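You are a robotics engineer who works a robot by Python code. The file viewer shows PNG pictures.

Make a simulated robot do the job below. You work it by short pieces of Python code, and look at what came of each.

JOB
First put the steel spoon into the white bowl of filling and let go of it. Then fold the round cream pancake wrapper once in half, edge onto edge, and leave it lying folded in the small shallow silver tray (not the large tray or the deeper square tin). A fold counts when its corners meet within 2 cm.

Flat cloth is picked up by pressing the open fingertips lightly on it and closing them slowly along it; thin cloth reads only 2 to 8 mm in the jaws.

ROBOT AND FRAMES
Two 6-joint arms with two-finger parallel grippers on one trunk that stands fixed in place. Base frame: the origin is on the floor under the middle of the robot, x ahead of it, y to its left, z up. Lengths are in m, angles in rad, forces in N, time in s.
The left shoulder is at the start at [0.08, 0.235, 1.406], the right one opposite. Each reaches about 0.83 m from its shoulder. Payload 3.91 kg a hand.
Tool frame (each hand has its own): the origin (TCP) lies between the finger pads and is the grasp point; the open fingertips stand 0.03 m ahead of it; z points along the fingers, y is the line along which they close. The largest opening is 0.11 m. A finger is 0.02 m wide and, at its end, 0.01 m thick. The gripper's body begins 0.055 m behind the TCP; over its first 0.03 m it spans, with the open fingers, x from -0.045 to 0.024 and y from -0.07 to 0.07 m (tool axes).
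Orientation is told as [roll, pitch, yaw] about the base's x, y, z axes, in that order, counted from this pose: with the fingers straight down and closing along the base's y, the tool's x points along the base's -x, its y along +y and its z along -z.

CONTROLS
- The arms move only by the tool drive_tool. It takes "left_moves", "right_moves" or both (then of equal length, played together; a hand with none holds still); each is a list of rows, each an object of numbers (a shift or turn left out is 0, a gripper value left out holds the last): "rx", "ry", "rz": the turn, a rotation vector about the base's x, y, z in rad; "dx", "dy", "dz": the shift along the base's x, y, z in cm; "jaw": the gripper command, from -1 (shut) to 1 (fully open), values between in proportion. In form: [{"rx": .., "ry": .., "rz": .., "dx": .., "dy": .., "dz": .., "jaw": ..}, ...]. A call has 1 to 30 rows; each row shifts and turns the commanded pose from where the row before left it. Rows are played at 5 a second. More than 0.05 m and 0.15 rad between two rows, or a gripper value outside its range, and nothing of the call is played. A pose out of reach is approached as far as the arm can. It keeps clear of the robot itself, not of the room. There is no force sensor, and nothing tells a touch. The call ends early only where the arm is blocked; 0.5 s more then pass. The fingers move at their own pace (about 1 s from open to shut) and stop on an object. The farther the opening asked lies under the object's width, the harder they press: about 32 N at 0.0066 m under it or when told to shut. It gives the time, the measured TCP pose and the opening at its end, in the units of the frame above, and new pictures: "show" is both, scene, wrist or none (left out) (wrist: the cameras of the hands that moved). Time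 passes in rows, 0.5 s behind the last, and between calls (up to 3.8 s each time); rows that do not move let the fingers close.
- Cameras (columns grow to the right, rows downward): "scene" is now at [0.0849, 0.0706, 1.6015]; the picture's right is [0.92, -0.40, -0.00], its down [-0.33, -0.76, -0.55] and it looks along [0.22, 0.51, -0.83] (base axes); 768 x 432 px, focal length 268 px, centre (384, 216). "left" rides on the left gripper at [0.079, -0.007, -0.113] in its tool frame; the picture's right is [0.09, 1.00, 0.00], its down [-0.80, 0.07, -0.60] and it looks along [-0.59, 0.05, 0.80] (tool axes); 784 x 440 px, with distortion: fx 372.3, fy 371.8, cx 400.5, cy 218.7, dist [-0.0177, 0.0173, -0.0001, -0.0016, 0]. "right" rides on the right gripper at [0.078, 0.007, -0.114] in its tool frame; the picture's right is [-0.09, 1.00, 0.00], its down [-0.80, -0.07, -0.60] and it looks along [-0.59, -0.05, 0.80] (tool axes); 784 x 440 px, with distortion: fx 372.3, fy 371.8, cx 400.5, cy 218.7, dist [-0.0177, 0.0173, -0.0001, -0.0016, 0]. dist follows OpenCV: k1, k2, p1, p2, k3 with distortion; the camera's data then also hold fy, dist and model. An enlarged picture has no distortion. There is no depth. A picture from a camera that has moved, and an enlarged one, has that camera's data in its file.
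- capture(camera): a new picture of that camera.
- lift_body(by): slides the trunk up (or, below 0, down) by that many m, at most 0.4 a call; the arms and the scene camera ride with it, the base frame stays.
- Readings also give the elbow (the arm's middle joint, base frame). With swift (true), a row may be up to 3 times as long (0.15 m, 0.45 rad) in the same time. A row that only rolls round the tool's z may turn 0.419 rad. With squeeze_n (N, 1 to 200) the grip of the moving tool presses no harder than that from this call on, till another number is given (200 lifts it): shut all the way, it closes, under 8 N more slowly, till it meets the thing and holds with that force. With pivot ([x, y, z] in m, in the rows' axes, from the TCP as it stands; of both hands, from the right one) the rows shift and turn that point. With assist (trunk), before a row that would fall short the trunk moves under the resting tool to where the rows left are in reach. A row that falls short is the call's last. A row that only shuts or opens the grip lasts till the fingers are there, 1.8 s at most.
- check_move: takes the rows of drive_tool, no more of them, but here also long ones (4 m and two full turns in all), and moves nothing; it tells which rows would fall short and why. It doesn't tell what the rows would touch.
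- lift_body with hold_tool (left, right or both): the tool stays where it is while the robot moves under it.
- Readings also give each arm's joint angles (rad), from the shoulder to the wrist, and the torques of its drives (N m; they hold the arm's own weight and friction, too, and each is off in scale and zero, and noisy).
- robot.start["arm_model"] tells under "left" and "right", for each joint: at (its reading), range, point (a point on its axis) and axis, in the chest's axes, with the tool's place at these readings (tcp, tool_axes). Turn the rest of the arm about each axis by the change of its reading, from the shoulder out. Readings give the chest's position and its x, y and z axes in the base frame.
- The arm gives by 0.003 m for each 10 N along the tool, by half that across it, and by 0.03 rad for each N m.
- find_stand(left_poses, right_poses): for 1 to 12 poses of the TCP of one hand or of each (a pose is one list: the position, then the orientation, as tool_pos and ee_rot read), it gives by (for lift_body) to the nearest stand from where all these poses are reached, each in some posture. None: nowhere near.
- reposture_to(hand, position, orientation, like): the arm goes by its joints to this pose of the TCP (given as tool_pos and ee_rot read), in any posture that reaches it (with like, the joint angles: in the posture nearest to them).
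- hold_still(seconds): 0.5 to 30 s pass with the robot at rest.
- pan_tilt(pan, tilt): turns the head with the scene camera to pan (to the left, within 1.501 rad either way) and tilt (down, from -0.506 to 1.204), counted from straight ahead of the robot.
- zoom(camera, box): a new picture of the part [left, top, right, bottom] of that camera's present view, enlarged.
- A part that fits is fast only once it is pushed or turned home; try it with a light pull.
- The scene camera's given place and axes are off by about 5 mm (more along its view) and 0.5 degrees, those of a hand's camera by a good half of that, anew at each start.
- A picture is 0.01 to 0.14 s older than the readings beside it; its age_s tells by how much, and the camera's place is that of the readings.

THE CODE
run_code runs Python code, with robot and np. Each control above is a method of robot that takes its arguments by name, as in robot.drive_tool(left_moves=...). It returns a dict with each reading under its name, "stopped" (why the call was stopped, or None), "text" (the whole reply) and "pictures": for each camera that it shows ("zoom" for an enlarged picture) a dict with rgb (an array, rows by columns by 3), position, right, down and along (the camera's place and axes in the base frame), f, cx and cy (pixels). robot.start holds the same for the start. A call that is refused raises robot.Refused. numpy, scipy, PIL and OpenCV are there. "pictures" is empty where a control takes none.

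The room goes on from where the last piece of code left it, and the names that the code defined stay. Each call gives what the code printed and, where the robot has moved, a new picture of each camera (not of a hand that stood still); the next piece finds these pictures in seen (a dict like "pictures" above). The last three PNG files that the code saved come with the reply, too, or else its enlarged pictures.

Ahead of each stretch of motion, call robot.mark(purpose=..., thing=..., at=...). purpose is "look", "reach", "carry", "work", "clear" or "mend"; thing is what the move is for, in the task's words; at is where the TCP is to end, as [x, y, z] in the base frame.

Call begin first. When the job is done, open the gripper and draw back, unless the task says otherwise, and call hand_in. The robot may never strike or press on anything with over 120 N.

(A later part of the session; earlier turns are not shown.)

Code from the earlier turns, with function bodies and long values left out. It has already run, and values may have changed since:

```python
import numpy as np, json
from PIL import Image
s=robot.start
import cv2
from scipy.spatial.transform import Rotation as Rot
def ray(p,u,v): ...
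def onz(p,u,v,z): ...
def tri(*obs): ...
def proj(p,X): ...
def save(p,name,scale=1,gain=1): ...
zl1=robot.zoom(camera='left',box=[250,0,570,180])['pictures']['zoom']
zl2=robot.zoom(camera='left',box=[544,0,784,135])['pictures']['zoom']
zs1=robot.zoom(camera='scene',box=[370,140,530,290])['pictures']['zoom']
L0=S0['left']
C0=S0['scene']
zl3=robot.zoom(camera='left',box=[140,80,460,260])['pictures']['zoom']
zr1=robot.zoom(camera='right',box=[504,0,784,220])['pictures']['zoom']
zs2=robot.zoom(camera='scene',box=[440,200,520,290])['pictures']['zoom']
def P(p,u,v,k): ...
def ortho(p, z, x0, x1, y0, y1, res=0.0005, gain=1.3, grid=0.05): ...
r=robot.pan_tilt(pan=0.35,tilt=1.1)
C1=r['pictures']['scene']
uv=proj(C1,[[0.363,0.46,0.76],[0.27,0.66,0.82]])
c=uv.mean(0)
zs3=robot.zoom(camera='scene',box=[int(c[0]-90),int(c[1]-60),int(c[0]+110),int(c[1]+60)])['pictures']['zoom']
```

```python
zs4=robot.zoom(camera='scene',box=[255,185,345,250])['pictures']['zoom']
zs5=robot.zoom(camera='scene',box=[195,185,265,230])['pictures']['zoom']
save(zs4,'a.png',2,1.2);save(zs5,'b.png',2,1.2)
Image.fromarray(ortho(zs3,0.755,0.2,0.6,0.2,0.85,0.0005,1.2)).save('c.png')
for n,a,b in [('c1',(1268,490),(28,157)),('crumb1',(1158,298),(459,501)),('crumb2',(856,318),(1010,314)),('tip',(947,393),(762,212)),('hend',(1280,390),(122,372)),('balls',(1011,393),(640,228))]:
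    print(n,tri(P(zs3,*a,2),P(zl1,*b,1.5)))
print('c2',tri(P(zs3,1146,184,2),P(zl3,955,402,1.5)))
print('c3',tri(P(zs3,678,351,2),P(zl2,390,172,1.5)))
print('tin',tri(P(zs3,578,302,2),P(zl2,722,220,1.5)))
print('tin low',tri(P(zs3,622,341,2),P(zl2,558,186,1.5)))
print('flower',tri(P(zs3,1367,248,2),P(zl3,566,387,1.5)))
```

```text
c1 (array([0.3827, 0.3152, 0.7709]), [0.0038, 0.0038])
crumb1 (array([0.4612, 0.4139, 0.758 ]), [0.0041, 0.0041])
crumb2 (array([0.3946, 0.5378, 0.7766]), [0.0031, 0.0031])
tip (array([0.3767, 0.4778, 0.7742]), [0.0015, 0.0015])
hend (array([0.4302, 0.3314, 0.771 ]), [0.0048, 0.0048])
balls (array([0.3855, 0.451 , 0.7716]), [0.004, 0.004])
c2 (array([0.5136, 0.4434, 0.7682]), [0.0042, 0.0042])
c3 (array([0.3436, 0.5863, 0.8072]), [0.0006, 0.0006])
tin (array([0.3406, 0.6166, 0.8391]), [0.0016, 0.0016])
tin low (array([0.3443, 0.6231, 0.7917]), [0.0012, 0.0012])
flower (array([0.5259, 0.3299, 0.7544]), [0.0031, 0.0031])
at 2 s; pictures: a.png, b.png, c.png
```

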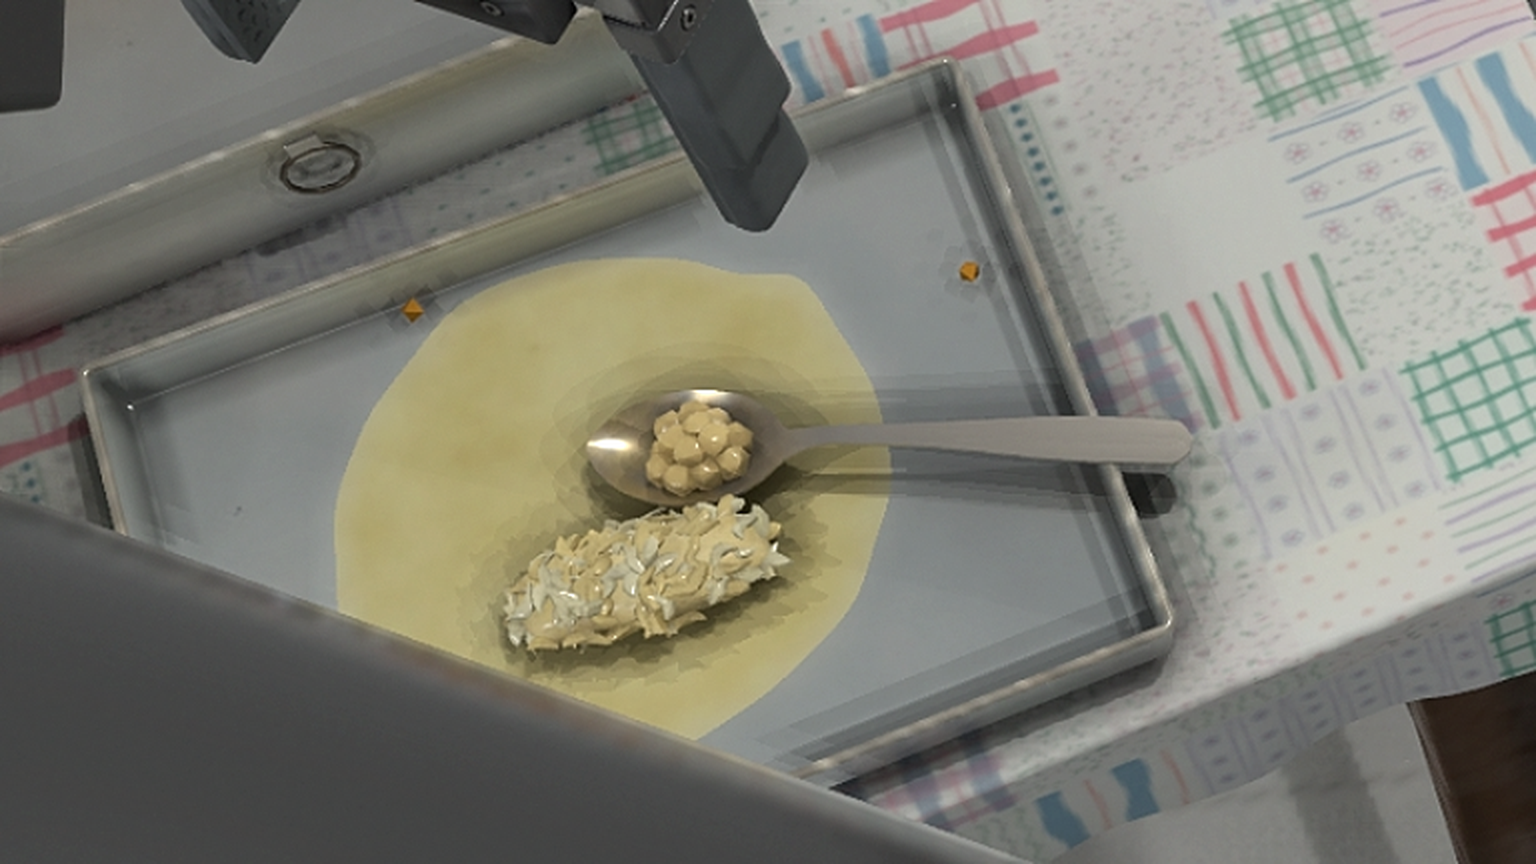

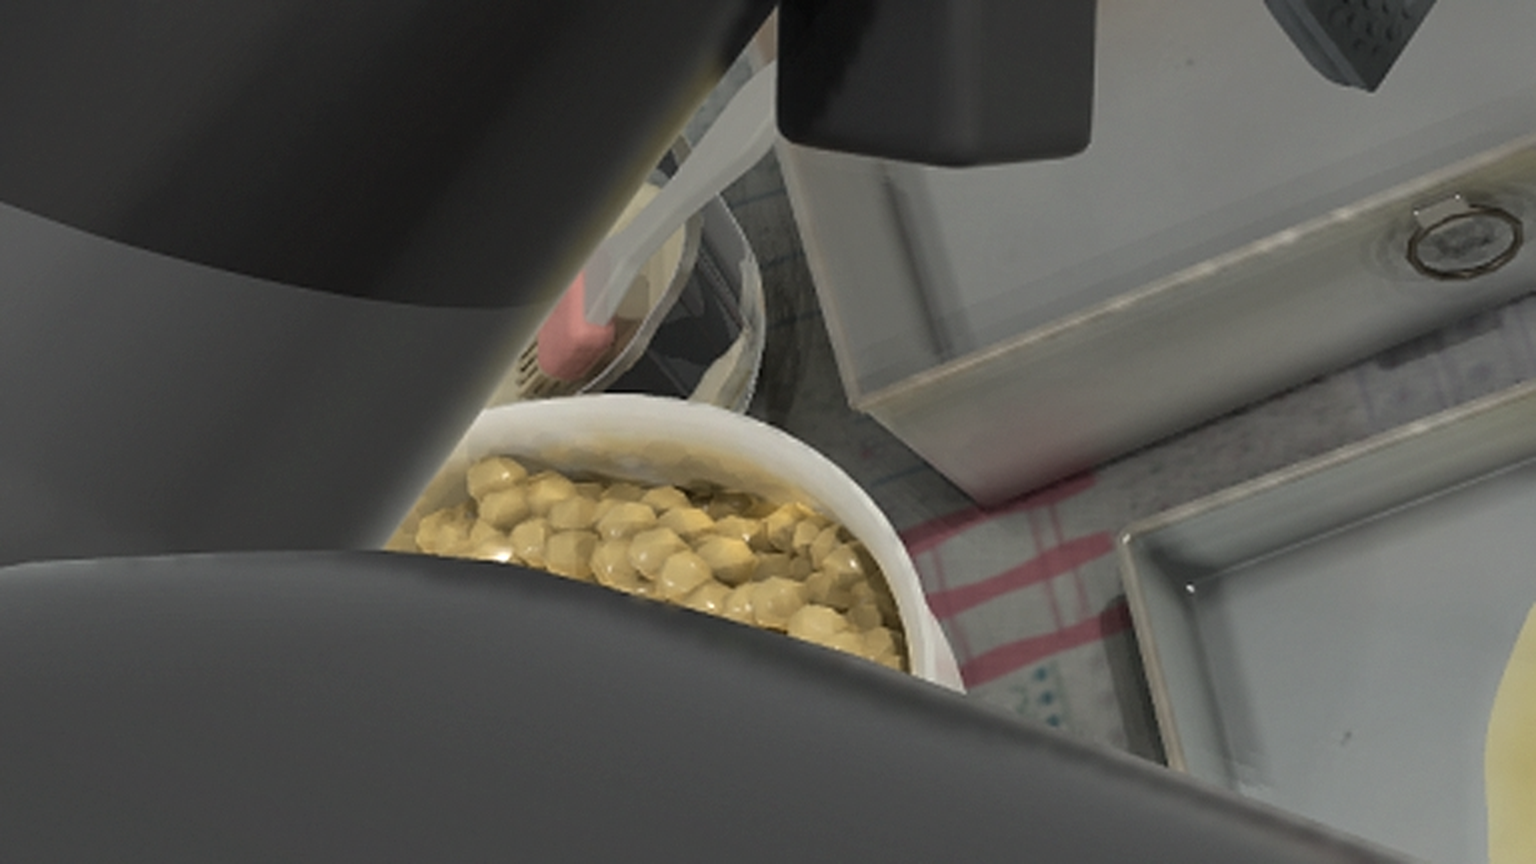

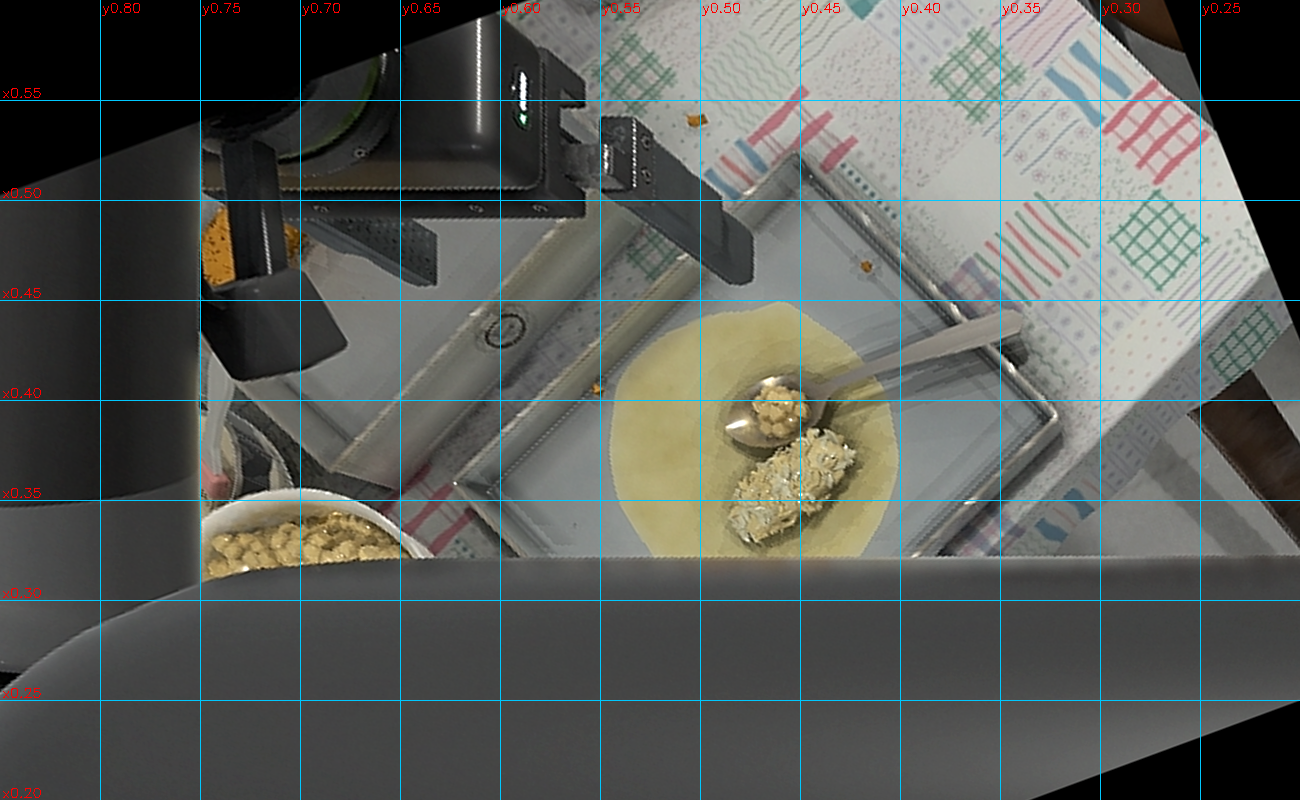

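```python
from scipy.optimize import least_squares
RB=np.diag([-1.,1,-1])
def Rof(e): return Rot.from_euler('xyz',e).as_matrix()@RB
def Rp(yaw,tilt,roll=0): return Rof([np.radians(roll),np.radians(tilt),np.radians(yaw)])
def eul(R): return Rot.from_matrix(R@RB.T).as_euler('xyz')
def tcp_from_tip(tip,R): return np.array(tip)-0.03*R[:,2]
def pose6(p,R): return [float(x) for x in list(p)+list(eul(R))]
# bowl rim (outer) from two arcs
A=[(640,3),(680,45),(730,85),(800,120),(870,136),(940,138),(1020,130),(1100,112),(1170,88)]
B=[(484,408),(550,396),(620,393),(700,403),(770,428),(840,473),(890,530),(920,590),(936,670)]
for z in (0.79,0.80,0.81,0.82,0.83):
    for nm,pts in (('L',np.array([onz(zl2,u/1.5,v/1.5,z) for u,v in A])),('S',np.array([onz(zs5,u/2,v/2,z) for u,v in B]))):
        f=least_squares(lambda c:np.hypot(pts[:,0]-c[0],pts[:,1]-c[1])-c[2],[.27,.65,.06]);print(z,nm,f.x,end='   ')
    print()
u=np.array([.7071,.7071,0]);wc=np.array([.37,.468,.756])
tests={'spoon':(np.array([.405,.392,.763]),Rp(-72,25)),
'bowl':(np.array([.235,.62,.82]),Rp(-135,15)),
'pinch0':(wc+u*.062,Rp(-135,0)),'pinch15':(wc+u*.062,Rp(-135,-15)),'pinch25':(wc+u*.062,Rp(-135,-25)),
'top':(wc+[0,0,.06],Rp(-135,20)),'end':(wc-u*.065+[0,0,.015],Rp(-135,55))}
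for k,(t,R) in tests.items():
    f=robot.find_stand(left_poses=[pose6(tcp_from_tip(t,R),R)]);print(k,f['text'][:200])
for pk in ('pinch0','pinch15','pinch25'):
    f=robot.find_stand(left_poses=[pose6(tcp_from_tip(*tests[k]),tests[k][1]) for k in ('spoon','bowl',pk,'top','end')]);print('all',pk,f['text'][:200])
```

```text
0.79 L [0.2523 0.6682 0.0819]   0.79 S [0.2701 0.6745 0.0754]   
0.8 L [0.254  0.6603 0.0792]   0.8 S [0.2682 0.6664 0.0745]   
0.81 L [0.2558 0.6524 0.0766]   0.81 S [0.2663 0.6583 0.0735]   
0.82 L [0.2576 0.6444 0.0739]   0.82 S [0.2644 0.6503 0.0726]   
0.83 L [0.2593 0.6365 0.0712]   0.83 S [0.2625 0.6422 0.0717]   
spoon by: -0.1
bowl by: -0.1
pinch0 by: -0.2
pinch15 by: -0.3
pinch25 by: -0.5
top by: 0.0
end by: -0.1
all pinch0 by: -0.1
all pinch15 by: -0.1
all pinch25 by: None
at 2 s; pictures: scene
```

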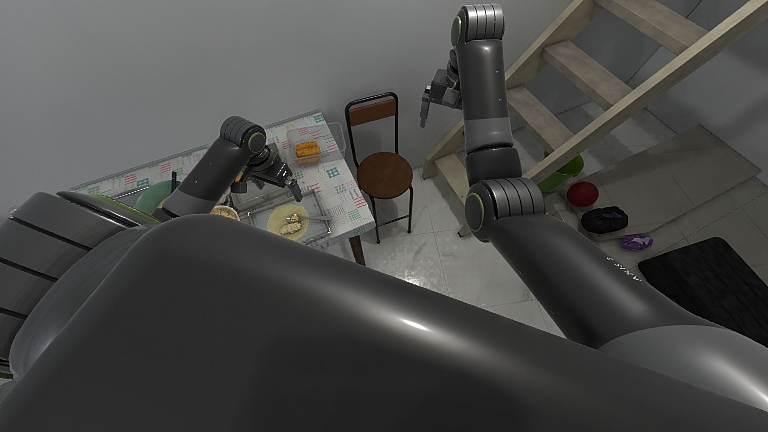

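```python
am=s['arm_model']['left'];q0=np.array(am['at']);rng=np.array(am['range'])
chest0=np.array(s['chest position']);chA=np.array(s['chest axes'])
def fk(q,dz=0):
    Rm=np.eye(3);t=np.zeros(3);pts=[]
    for i in range(7):
        p=np.array(am['point'][i]);a=np.array(am['axis'][i]);pts.append(Rm@p+t)
        if i==2: continue
        Ri=Rot.from_rotvec(a/np.linalg.norm(a)*(q[i]-q0[i])).as_matrix()
        t=t+Rm@(p-Ri@p);Rm=Rm@Ri
    pos=Rm@np.array(am['tcp'])+t;Rt=Rm@np.array(am['tool_axes']).T
    c=chest0+[0,0,dz]
    return chA.T@pos+c,chA.T@Rt,[chA.T@p+c for p in pts]
print(fk(q0)[:2])
idx=[0,1,3,4,5,6]
def ik(p,R,dz,qi):
    def f(x):
        q=np.zeros(7);q[idx]=x;a,b,_=fk(q,dz)
        return np.r_[a-p,0.2*Rot.from_matrix(b@R.T).as_rotvec()]
    lo=rng[idx,0].copy();hi=rng[idx,1].copy()
    r=least_squares(f,np.clip(qi[idx],lo+1e-3,hi-1e-3),bounds=(lo,hi));q=np.zeros(7);q[idx]=r.x
    return q,np.linalg.norm(r.fun)
for dz in (-0.05,-0.1,-0.13,-0.16,-0.2):
    print('dz',dz);q=q0.copy()
    for k in ('spoon','bowl','pinch0','pinch15','pinch25','top','end'):
        t,R=tests[k];q,e=ik(tcp_from_tip(t,R),R,dz,q);print('  ',k,q.round(2),round(e,4),'elbow',fk(q,dz)[2][3].round(2))
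```

```text
(array([0.3834, 0.4292, 0.986 ]), array([[-1.    ,  0.0001,  0.0028],
       [ 0.0001,  1.    ,  0.0012],
       [-0.0028,  0.0012, -1.    ]]))
dz -0.05
   spoon [ 0.13  0.18  0.    1.31 -0.23 -1.58 -1.25] 0.0 elbow [0.15 0.3  1.02]
   bowl [-0.53  0.98  0.    1.53  0.84 -0.83 -2.42] 0.0 elbow [-0.04  0.52  1.19]
   pinch0 [ 0.15  0.6   0.    1.04  0.62 -1.28 -2.62] 0.0 elbow [0.15 0.43 1.07]
   pinch15 [ 0.38  0.61  0.    0.61  0.73 -1.4  -2.84] 0.0 elbow [0.23 0.43 1.1 ]
   pinch25 [ 0.58  0.61  0.    0.21  0.72 -1.38 -3.  ] 0.0131 elbow [0.29 0.42 1.14]
   top [-0.2   0.54  0.    1.72  0.27 -1.27 -2.28] 0.0 elbow [0.03 0.41 1.06]
   end [-0.44  0.1   0.    1.58 -0.98 -0.61 -1.7 ] 0.0 elbow [-0.06  0.26  1.03]
dz -0.1
   spoon [ 0.12  0.2   0.    1.5  -0.22 -1.75 -1.29] 0.0 elbow [0.14 0.3  0.97]
   bowl [-0.63  1.15  0.    1.67  0.91 -0.81 -2.28] 0.0 elbow [-0.04  0.55  1.2 ]
   pinch0 [ 0.11  0.67  0.    1.24  0.67 -1.42 -2.53] 0.0 elbow [0.14 0.45 1.04]
   pinch15 [ 0.29  0.67  0.    0.91  0.79 -1.57 -2.71] 0.0 elbow [0.2  0.45 1.05]
   pinch25 [ 0.49  0.66  0.    0.52  0.78 -1.61 -2.89] 0.0 elbow [0.26 0.44 1.08]
   top [-0.21  0.63  0.    1.88  0.34 -1.4  -2.21] 0.0 elbow [0.03 0.44 1.03]
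   end [-0.5   0.11  0.    1.79 -0.8  -0.7  -1.91] 0.0 elbow [-0.08  0.26  0.99]
dz -0.13
   spoon [ 0.12  0.22  0.    1.6  -0.2  -1.85 -1.31] 0.0 elbow [0.14 0.31 0.94]
   bowl [-0.72  1.28  0.    1.75  0.96 -0.76 -2.18] 0.0 elbow [-0.03  0.56  1.21]
   pinch0 [ 0.09  0.71  0.    1.34  0.71 -1.49 -2.48] 0.0 elbow [0.13 0.46 1.02]
   pinch15 [ 0.26  0.72  0.    1.03  0.83 -1.64 -2.65] 0.0 elbow [0.18 0.46 1.03]
   pinch25 [ 0.42  0.7   0.    0.72  0.83 -1.72 -2.79] 0.0 elbow [0.23 0.45 1.05]
   top [-0.21  0.7   0.    1.96  0.4  -1.47 -2.16] 0.0 elbow [0.03 0.46 1.01]
   end [-0.52  0.12  0.    1.91 -0.72 -0.77 -2.  ] 0.0 elbow [-0.08  0.27  0.97]
dz -0.16
   spoon [ 0.13  0.24  0.    1.69 -0.19 -1.95 -1.33] 0.0 elbow [0.15 0.32 0.91]
   bowl [-0.83  1.46  0.    1.81  1.01 -0.65 -2.04] 0.0 elbow [-0.01  0.57  1.24]
   pinch0 [ 0.08  0.76  0.    1.43  0.76 -1.55 -2.43] 0.0 elbow [0.13 0.48 1.  ]
   pinch15 [ 0.24  0.76  0.    1.14  0.88 -1.71 -2.59] 0.0 elbow [0.18 0.47 1.01]
   pinch25 [ 0.38  0.74  0.    0.87  0.88 -1.81 -2.72] 0.0 elbow [0.22 0.46 1.02]
   top [-0.21  0.77  0.    2.03  0.46 -1.53 -2.1 ] 0.0 elbow [0.03 0.48 1.  ]
   end [-0.54  0.13  0.    2.02 -0.65 -0.84 -2.08] 0.0 elbow [-0.09  0.27  0.94]
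dz -0.2
   spoon [ 0.13  0.26  0.    1.8  -0.18 -2.01 -1.35] 0.0127 elbow [0.15 0.32 0.87]
   bowl [-1.15  1.87  0.    1.85  0.86 -0.32 -1.53] 0.0094 elbow [0.09 0.57 1.29]
   pinch0 [-1.15  2.54  0.    1.83  2.46 -0.14 -2.45] 0.1094 elbow [0.28 0.47 1.36]
   pinch15 [-1.15  2.53  0.    1.76  2.86 -0.34 -2.85] 0.1261 elbow [0.28 0.47 1.35]
   pinch25 [-1.15  2.53  0.    1.72  2.86 -0.44 -2.86] 0.1432 elbow [0.28 0.47 1.35]
   top [-1.15  2.48  0.    2.04  2.86  0.22 -2.95] 0.0644 elbow [0.27 0.48 1.35]
   end [-1.15  2.42  0.    2.31  2.86  0.73 -3.  ] 0.178 elbow [0.25 0.5  1.35]
at 2 s; pictures: none, as the robot has not moved
```

```python
from scipy.spatial.transform import Slerp
from scipy.interpolate import CubicSpline, PchipInterpolator
cur={'p':np.array(r['left_tool_pos']),'R':Rof(r['left_ee_rot']),'w':0.11}
def jaw(w): return float(np.clip(-1+2*w/0.11,-1,1))
def rows_from(poses,start=None):
    p,R=(cur['p'],cur['R']) if start is None else start;out=[]
    for q,Q,w in poses:
        d=(q-p)*100;rv=Rot.from_matrix(Q@R.T).as_rotvec()
        row=dict(dx=float(d[0]),dy=float(d[1]),dz=float(d[2]),rx=float(rv[0]),ry=float(rv[1]),rz=float(rv[2]))
        if w is not None: row['jaw']=jaw(w)
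        out.append(row);p,R=q,Q
    return out
def ease(t): return 0.5*t+0.5*(3*t*t-2*t**3)
def line(p1,R1,n,w1=None,p0=None,R0=None,w0=None):
    p0=cur['p'] if p0 is None else p0;R0=cur['R'] if R0 is None else R0;w0=cur['w'] if w0 is None else w0
    sl=Slerp([0,1],Rot.from_matrix([R0,R1]));out=[]
    for i in range(1,n+1):
        t=ease(i/n);out.append((p0+(np.array(p1)-p0)*t,sl(t).as_matrix(),None if w1 is None else w0+(w1-w0)*i/n))
    return out
def brief(r):
    print('t',r['clock'],'stopped',r['stopped'],'pos',r['left_tool_pos'],'rot deg',np.degrees(r['left_ee_rot']).round(1),'w',r['left_gripper_width'])
    print(' cmd',cur['p'].round(4),np.degrees(eul(cur['R'])).round(1),' q',r['left_joint angles'],'tau',r['left_joint torques'],'chest',r['chest position'])
def go(poses,**kw):
    global r
    r=robot.drive_tool(left_moves=rows_from(poses),**kw)
    if r['stopped']:
        print(r['text']);cur['p']=np.array(r['left_tool_pos']);cur['R']=Rof(r['left_ee_rot'])
    else:
        cur['p'],cur['R']=poses[-1][0].copy(),poses[-1][1].copy()
    for _,_,w in poses:
        if w is not None: cur['w']=w
    brief(r);return r
def chk(poses):
    c=robot.check_move(left_moves=rows_from(poses));print(c['text'][:600]);return c
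Rs=Rp(-72,25);hov=np.array([0.409,0.380,0.96])
ps=line(hov,Rs,13,0.04)
print(ik(hov,Rs,0,q0))
c=chk(ps)
```

```text
(array([ 0.1346,  0.247 ,  0.    ,  1.7157, -0.1841, -1.9771, -1.335 ]), np.float64(1.8319531320495675e-12))
every row is in reach
at 2 s; pictures: scene
```

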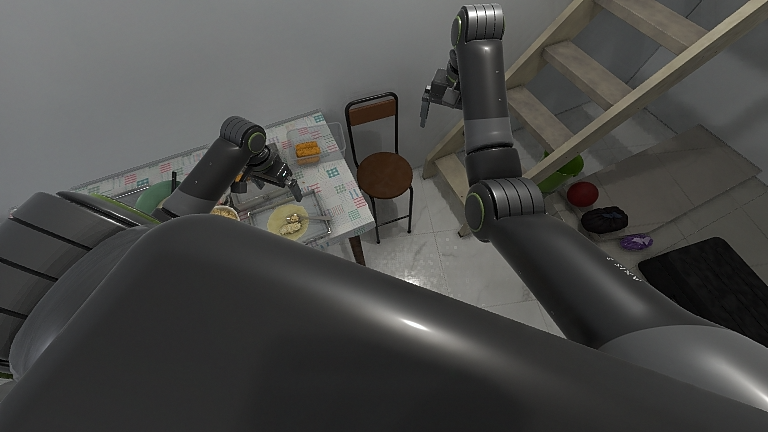

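```python
robot.mark(purpose='reach',thing='steel spoon',at=[0.409,0.380,0.79])
hov=np.array([0.409,0.380,0.948])
go(line(hov,Rs,13,0.04))
rA=r
LA=robot.capture(camera='left')['pictures']['left']
zA=robot.zoom(camera='left',box=[220,0,580,203])['pictures']['zoom']
save(zA,'a.png',2,1.3)
Image.fromarray(ortho(LA,0.755,0.15,0.7,0.15,0.75,0.0006)).save('b.png')
```

```text
t 5.3 stopped None pos [0.4086, 0.3792, 0.9492] rot deg [  0.   24.6 -71.8] w 0.04
 cmd [0.409 0.38  0.948] [ -0.  25. -72.]  q [0.117, 0.239, 0.0, 1.717, -0.187, -1.955, -1.328] tau [8.01, 4.06, 0.6, 4.76, -0.45, -0.14, 0.06] chest [0.0062, 0.0025, 1.406]
at 5 s; pictures: scene, left, a.png, b.png
```

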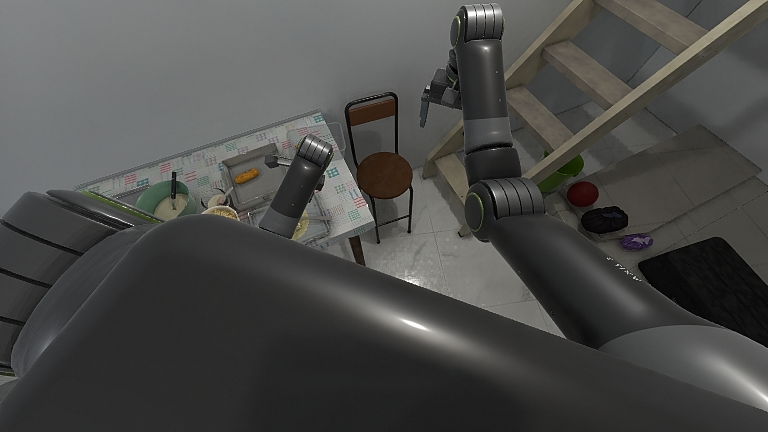

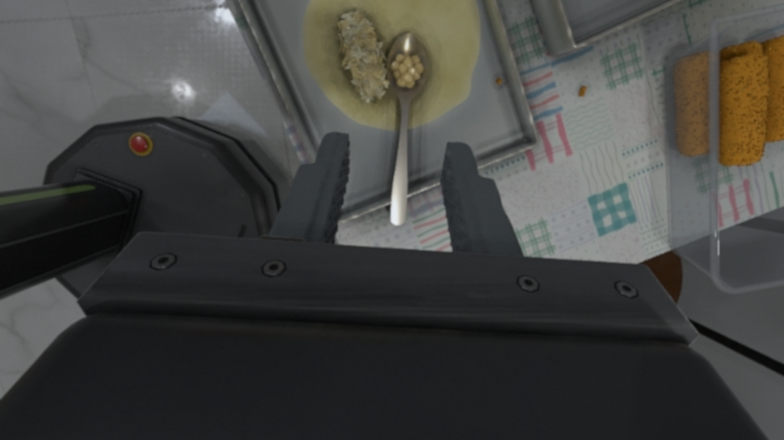

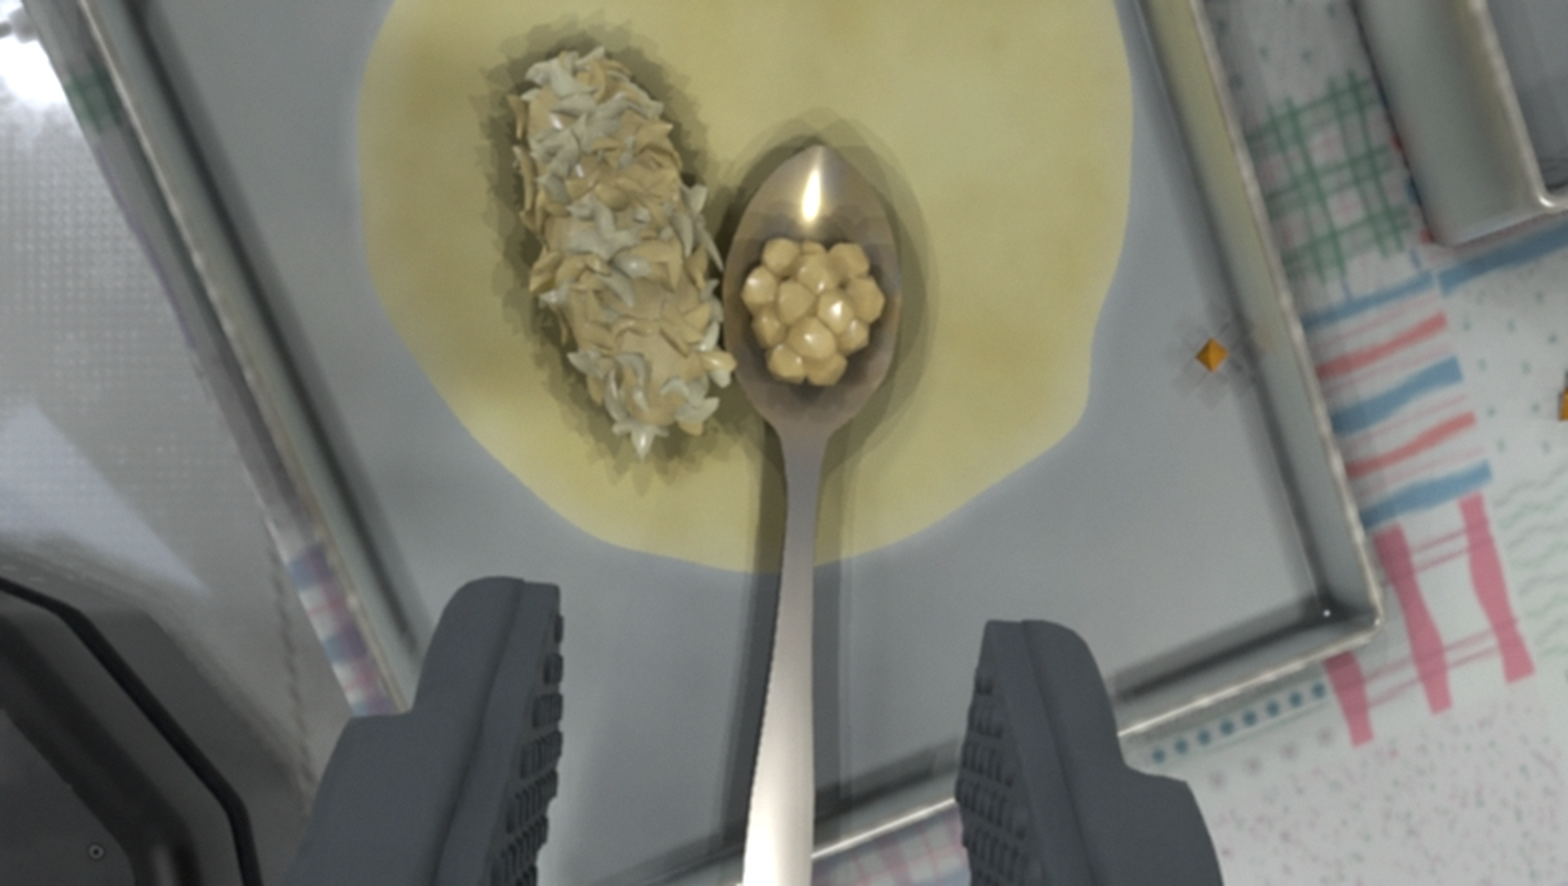

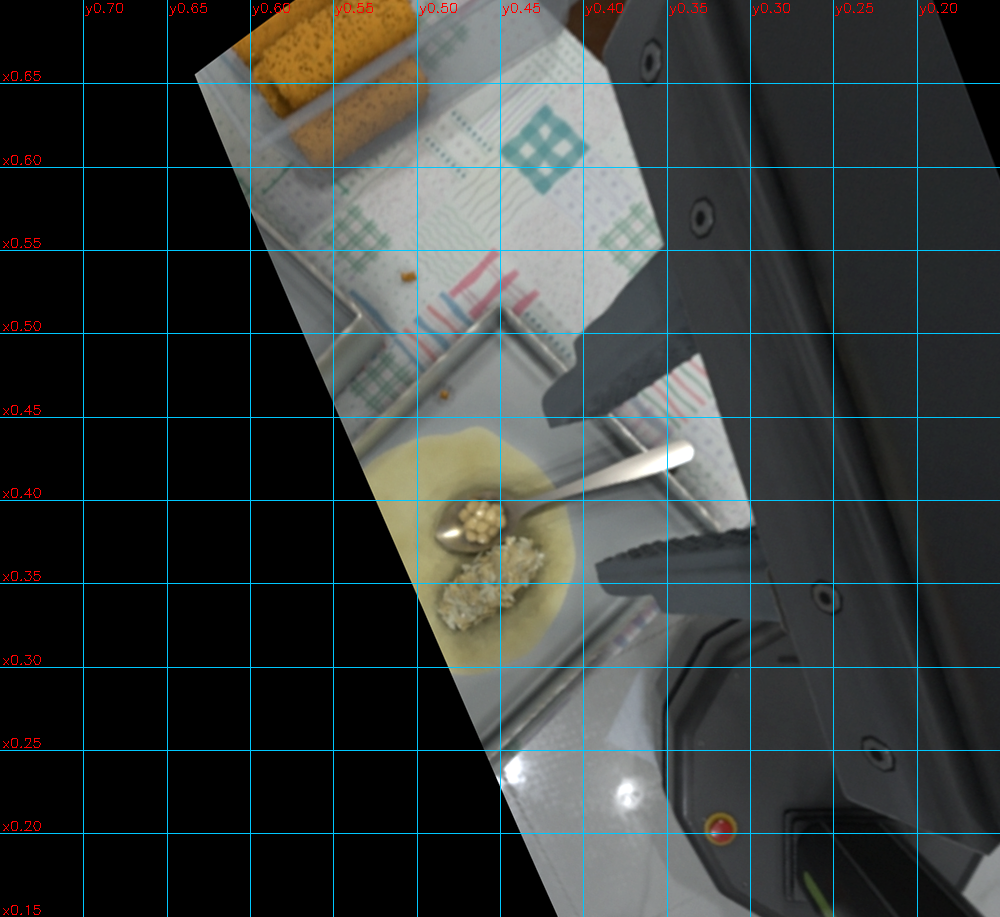

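```python
zA2=robot.zoom(camera='left',box=[440,20,780,260])['pictures']['zoom']
zA3=robot.zoom(camera='left',box=[300,110,540,245])['pictures']['zoom']
zsA=robot.zoom(camera='scene',box=[130,150,290,240])['pictures']['zoom']
r=robot.lift_body(by=-0.10)
cur['p']=cur['p']+[0,0,-0.10];brief(r);rB=r
LB=robot.capture(camera='left')['pictures']['left']
zB=robot.zoom(camera='left',box=[220,0,580,260])['pictures']['zoom']
zB2=robot.zoom(camera='left',box=[440,20,780,260])['pictures']['zoom']
zsB=robot.zoom(camera='scene',box=[110,150,290,260])['pictures']['zoom']
save(zB,'a.png',2,1.3);save(zsB,'b.png',2,1.2)
```

```text
t 7.0 stopped None pos [0.4078, 0.3792, 0.8495] rot deg [  0.1  24.6 -71.8] w 0.04
 cmd [0.409 0.38  0.848] [ -0.  25. -72.]  q [0.117, 0.239, 0.0, 1.719, -0.187, -1.957, -1.328] tau [8.56, 4.47, 0.27, 4.42, -0.28, -0.15, 0.08] chest [0.0047, 0.0019, 1.3061]
at 7 s; pictures: scene, right, left, a.png, b.png
```

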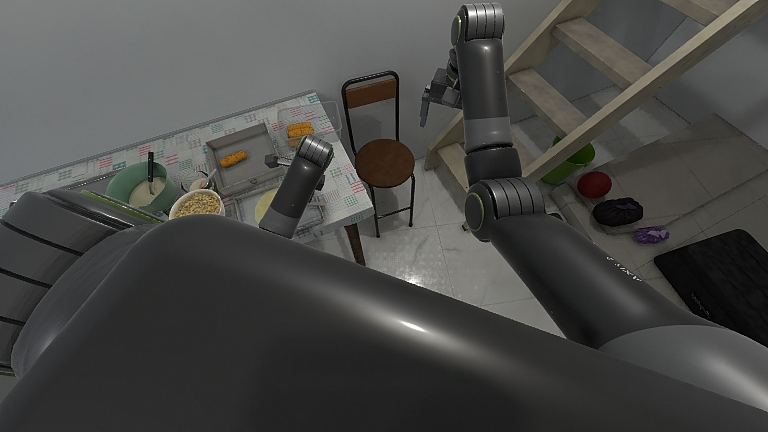

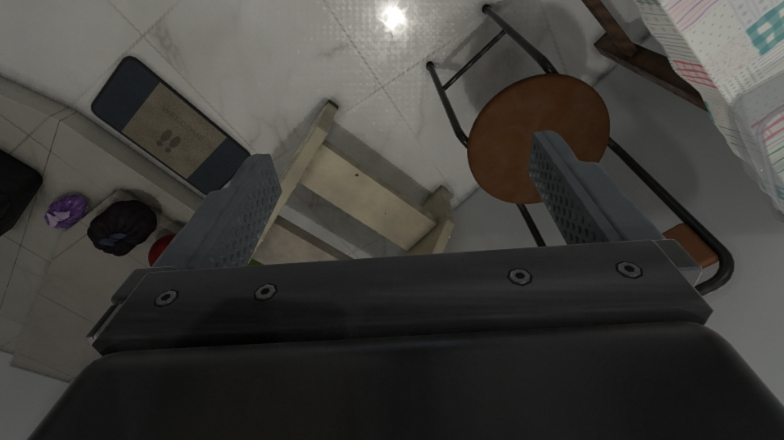

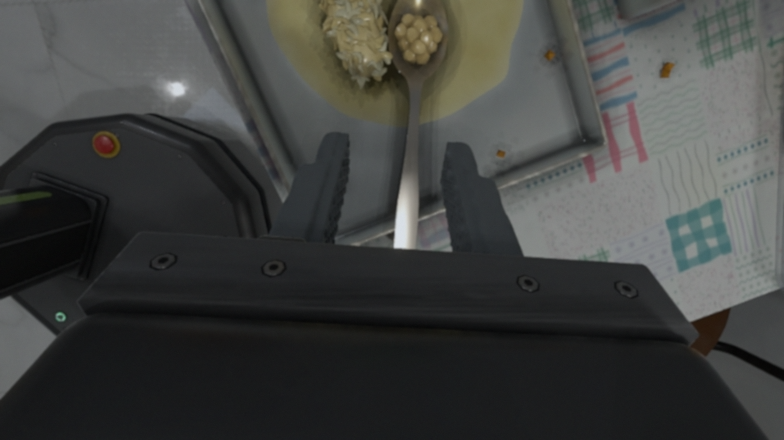

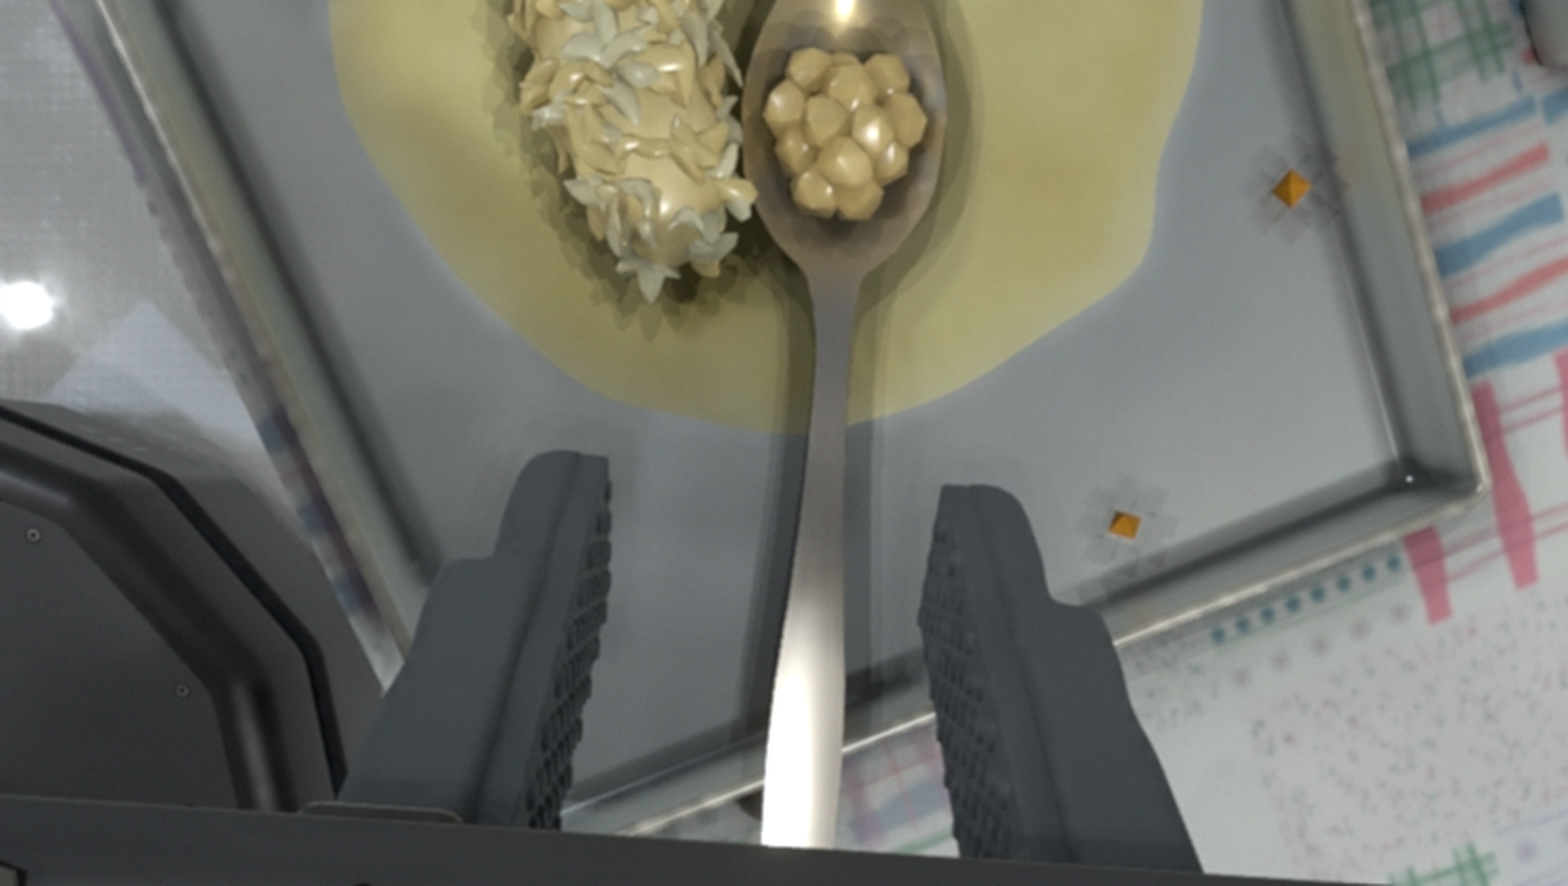

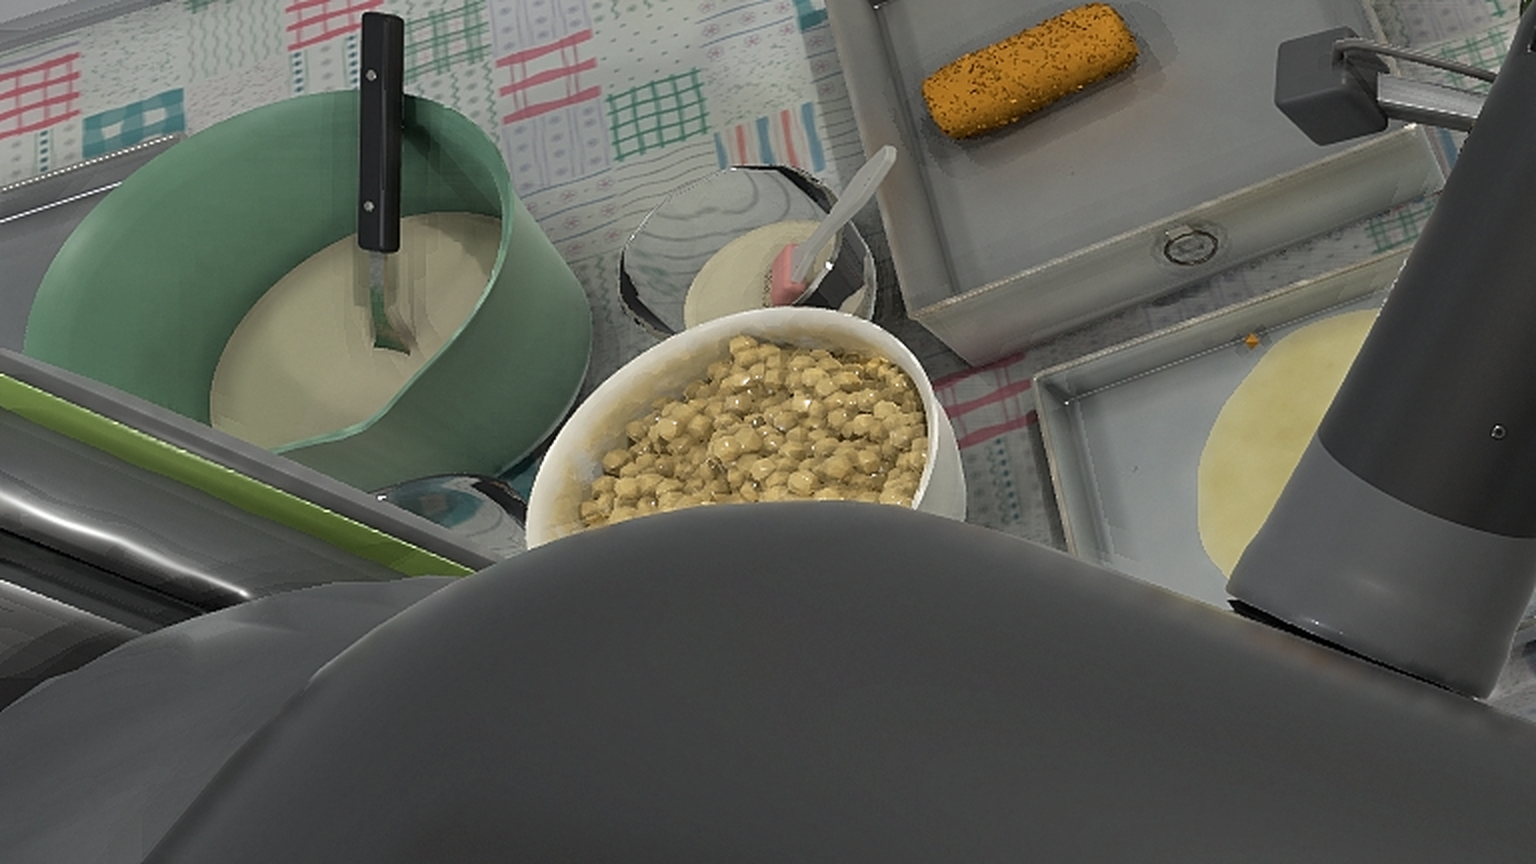

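```python
zB3=robot.zoom(camera='left',box=[300,100,500,260])['pictures']['zoom']
def match(pa,pb,z,box,res=0.0004,thr=0.85,win=20,srch=22,n=150):
    x0,x1,y0,y1=box
    A=ortho(pa,z,*box,res,1,0);B=ortho(pb,z,*box,res,1,0)
    ga=cv2.cvtColor(A,cv2.COLOR_RGB2GRAY);gb=cv2.cvtColor(B,cv2.COLOR_RGB2GRAY)
    m=((cv2.erode((ga>45).astype(np.uint8),np.ones((2*win+3,2*win+3)))>0)&(cv2.erode((gb>45).astype(np.uint8),np.ones((2*win+3,2*win+3)))>0)).astype(np.uint8)
    ga=cv2.GaussianBlur(ga.astype(np.float32),(0,0),1.2);gb=cv2.GaussianBlur(gb.astype(np.float32),(0,0),1.2)
    c=cv2.goodFeaturesToTrack(ga,n,0.02,18,mask=m,blockSize=9);out=[]
    if c is None: return out
    for cx,cy in c[:,0].astype(int):
        k=win+srch
        if min(cx,cy)<k or cx+k>=ga.shape[1] or cy+k>=ga.shape[0]: continue
        rr=cv2.matchTemplate(gb[cy-k:cy+k+1,cx-k:cx+k+1],ga[cy-win:cy+win+1,cx-win:cx+win+1],cv2.TM_CCOEFF_NORMED)
        _,mx,_,(j,i)=cv2.minMaxLoc(rr)
        if mx<thr or min(i,j)<1 or max(i,j)>=2*srch: continue
        di=0.5*(rr[i-1,j]-rr[i+1,j])/(rr[i-1,j]-2*rr[i,j]+rr[i+1,j]);dj=0.5*(rr[i,j-1]-rr[i,j+1])/(rr[i,j-1]-2*rr[i,j]+rr[i,j+1])
        Xa=np.array([x1-cy*res,y1-cx*res,z]);Xb=np.array([x1-(cy+i+di-srch)*res,y1-(cx+j+dj-srch)*res,z])
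        out.append((pa,proj(pa,Xa)[0],pb,proj(pb,Xb)[0],Xa))
    return out
box=(0.42,0.68,0.28,0.6)
def ontable(X):  # outside tray, tin and box
    a=(X[0]+X[1])*.7071;b=(X[1]-X[0])*.7071
    return (b<-0.062 and a<0.77) or (a>0.69 and a<0.77 and b<-0.012)
M=[]
for pa,pb in [(zl3,zA2),(zl3,zB2),(zA2,zB2),(zl3,zA3),(L0,zB2),(L0,zA2)]:
    m=[x for x in match(pa,pb,0.752,box) if ontable(x[4])];M+=m
    if m:
        T=np.array([tri((a,*ua),(b,*ub))[0] for a,ua,b,ub,_ in m]);E=np.array([tri((a,*ua),(b,*ub))[1][0] for a,ua,b,ub,_ in m])
        print(len(m),'z',np.median(T[:,2]),T[:,2].std(),'res',np.median(E))
# fingertip corners in tool frame from known opening
def tool_pt(p,rd,u,v,y):
    o,d=ray(p,u,v);R=Rof(rd['left_ee_rot']);o=R.T@(o-np.array(rd['left_tool_pos']));d=R.T@d
    return o+d*(y-o[1])/d[1]
print(tool_pt(zl3,s,456/1.5,176/1.5,-.055),tool_pt(zl3,s,475/1.5,322/1.5,-.055))
print(tool_pt(L0,s,528,149,.055),tool_pt(L0,s,516.5,186,.055))
print(tool_pt(zA,rA,558/2,587/2,-.02),tool_pt(zA,rA,987/2,621/2,.02),tool_pt(zA,rA,955/2,795/2,.02))
save(zB3,'a.png',2,1.6);save(zA3,'b.png',2,1.3)
```

```text
37 z 0.7510696922916823 0.005101199646230029 res 0.004
24 z 0.788970411390482 0.012388407020964456 res 0.00245
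53 z 0.7490948316235521 0.004867779126342659 res 0.0003
7 z 0.7498415400386227 0.010297668186475857 res 0.004
27 z 0.7856511533293843 0.013526655496488082 res 0.0023
44 z 0.7516818642823749 0.004400166492193793 res 0.0041
[ 0.0171 -0.055   0.0257] [-0.0004 -0.055   0.0254]
[0.0134 0.055  0.0343] [-0.0054  0.055   0.034 ]
[ 0.0263 -0.02    0.0059] [0.0107 0.02   0.0407] [-0.0106  0.02    0.0416]
at 7 s; pictures: a.png, b.png
```

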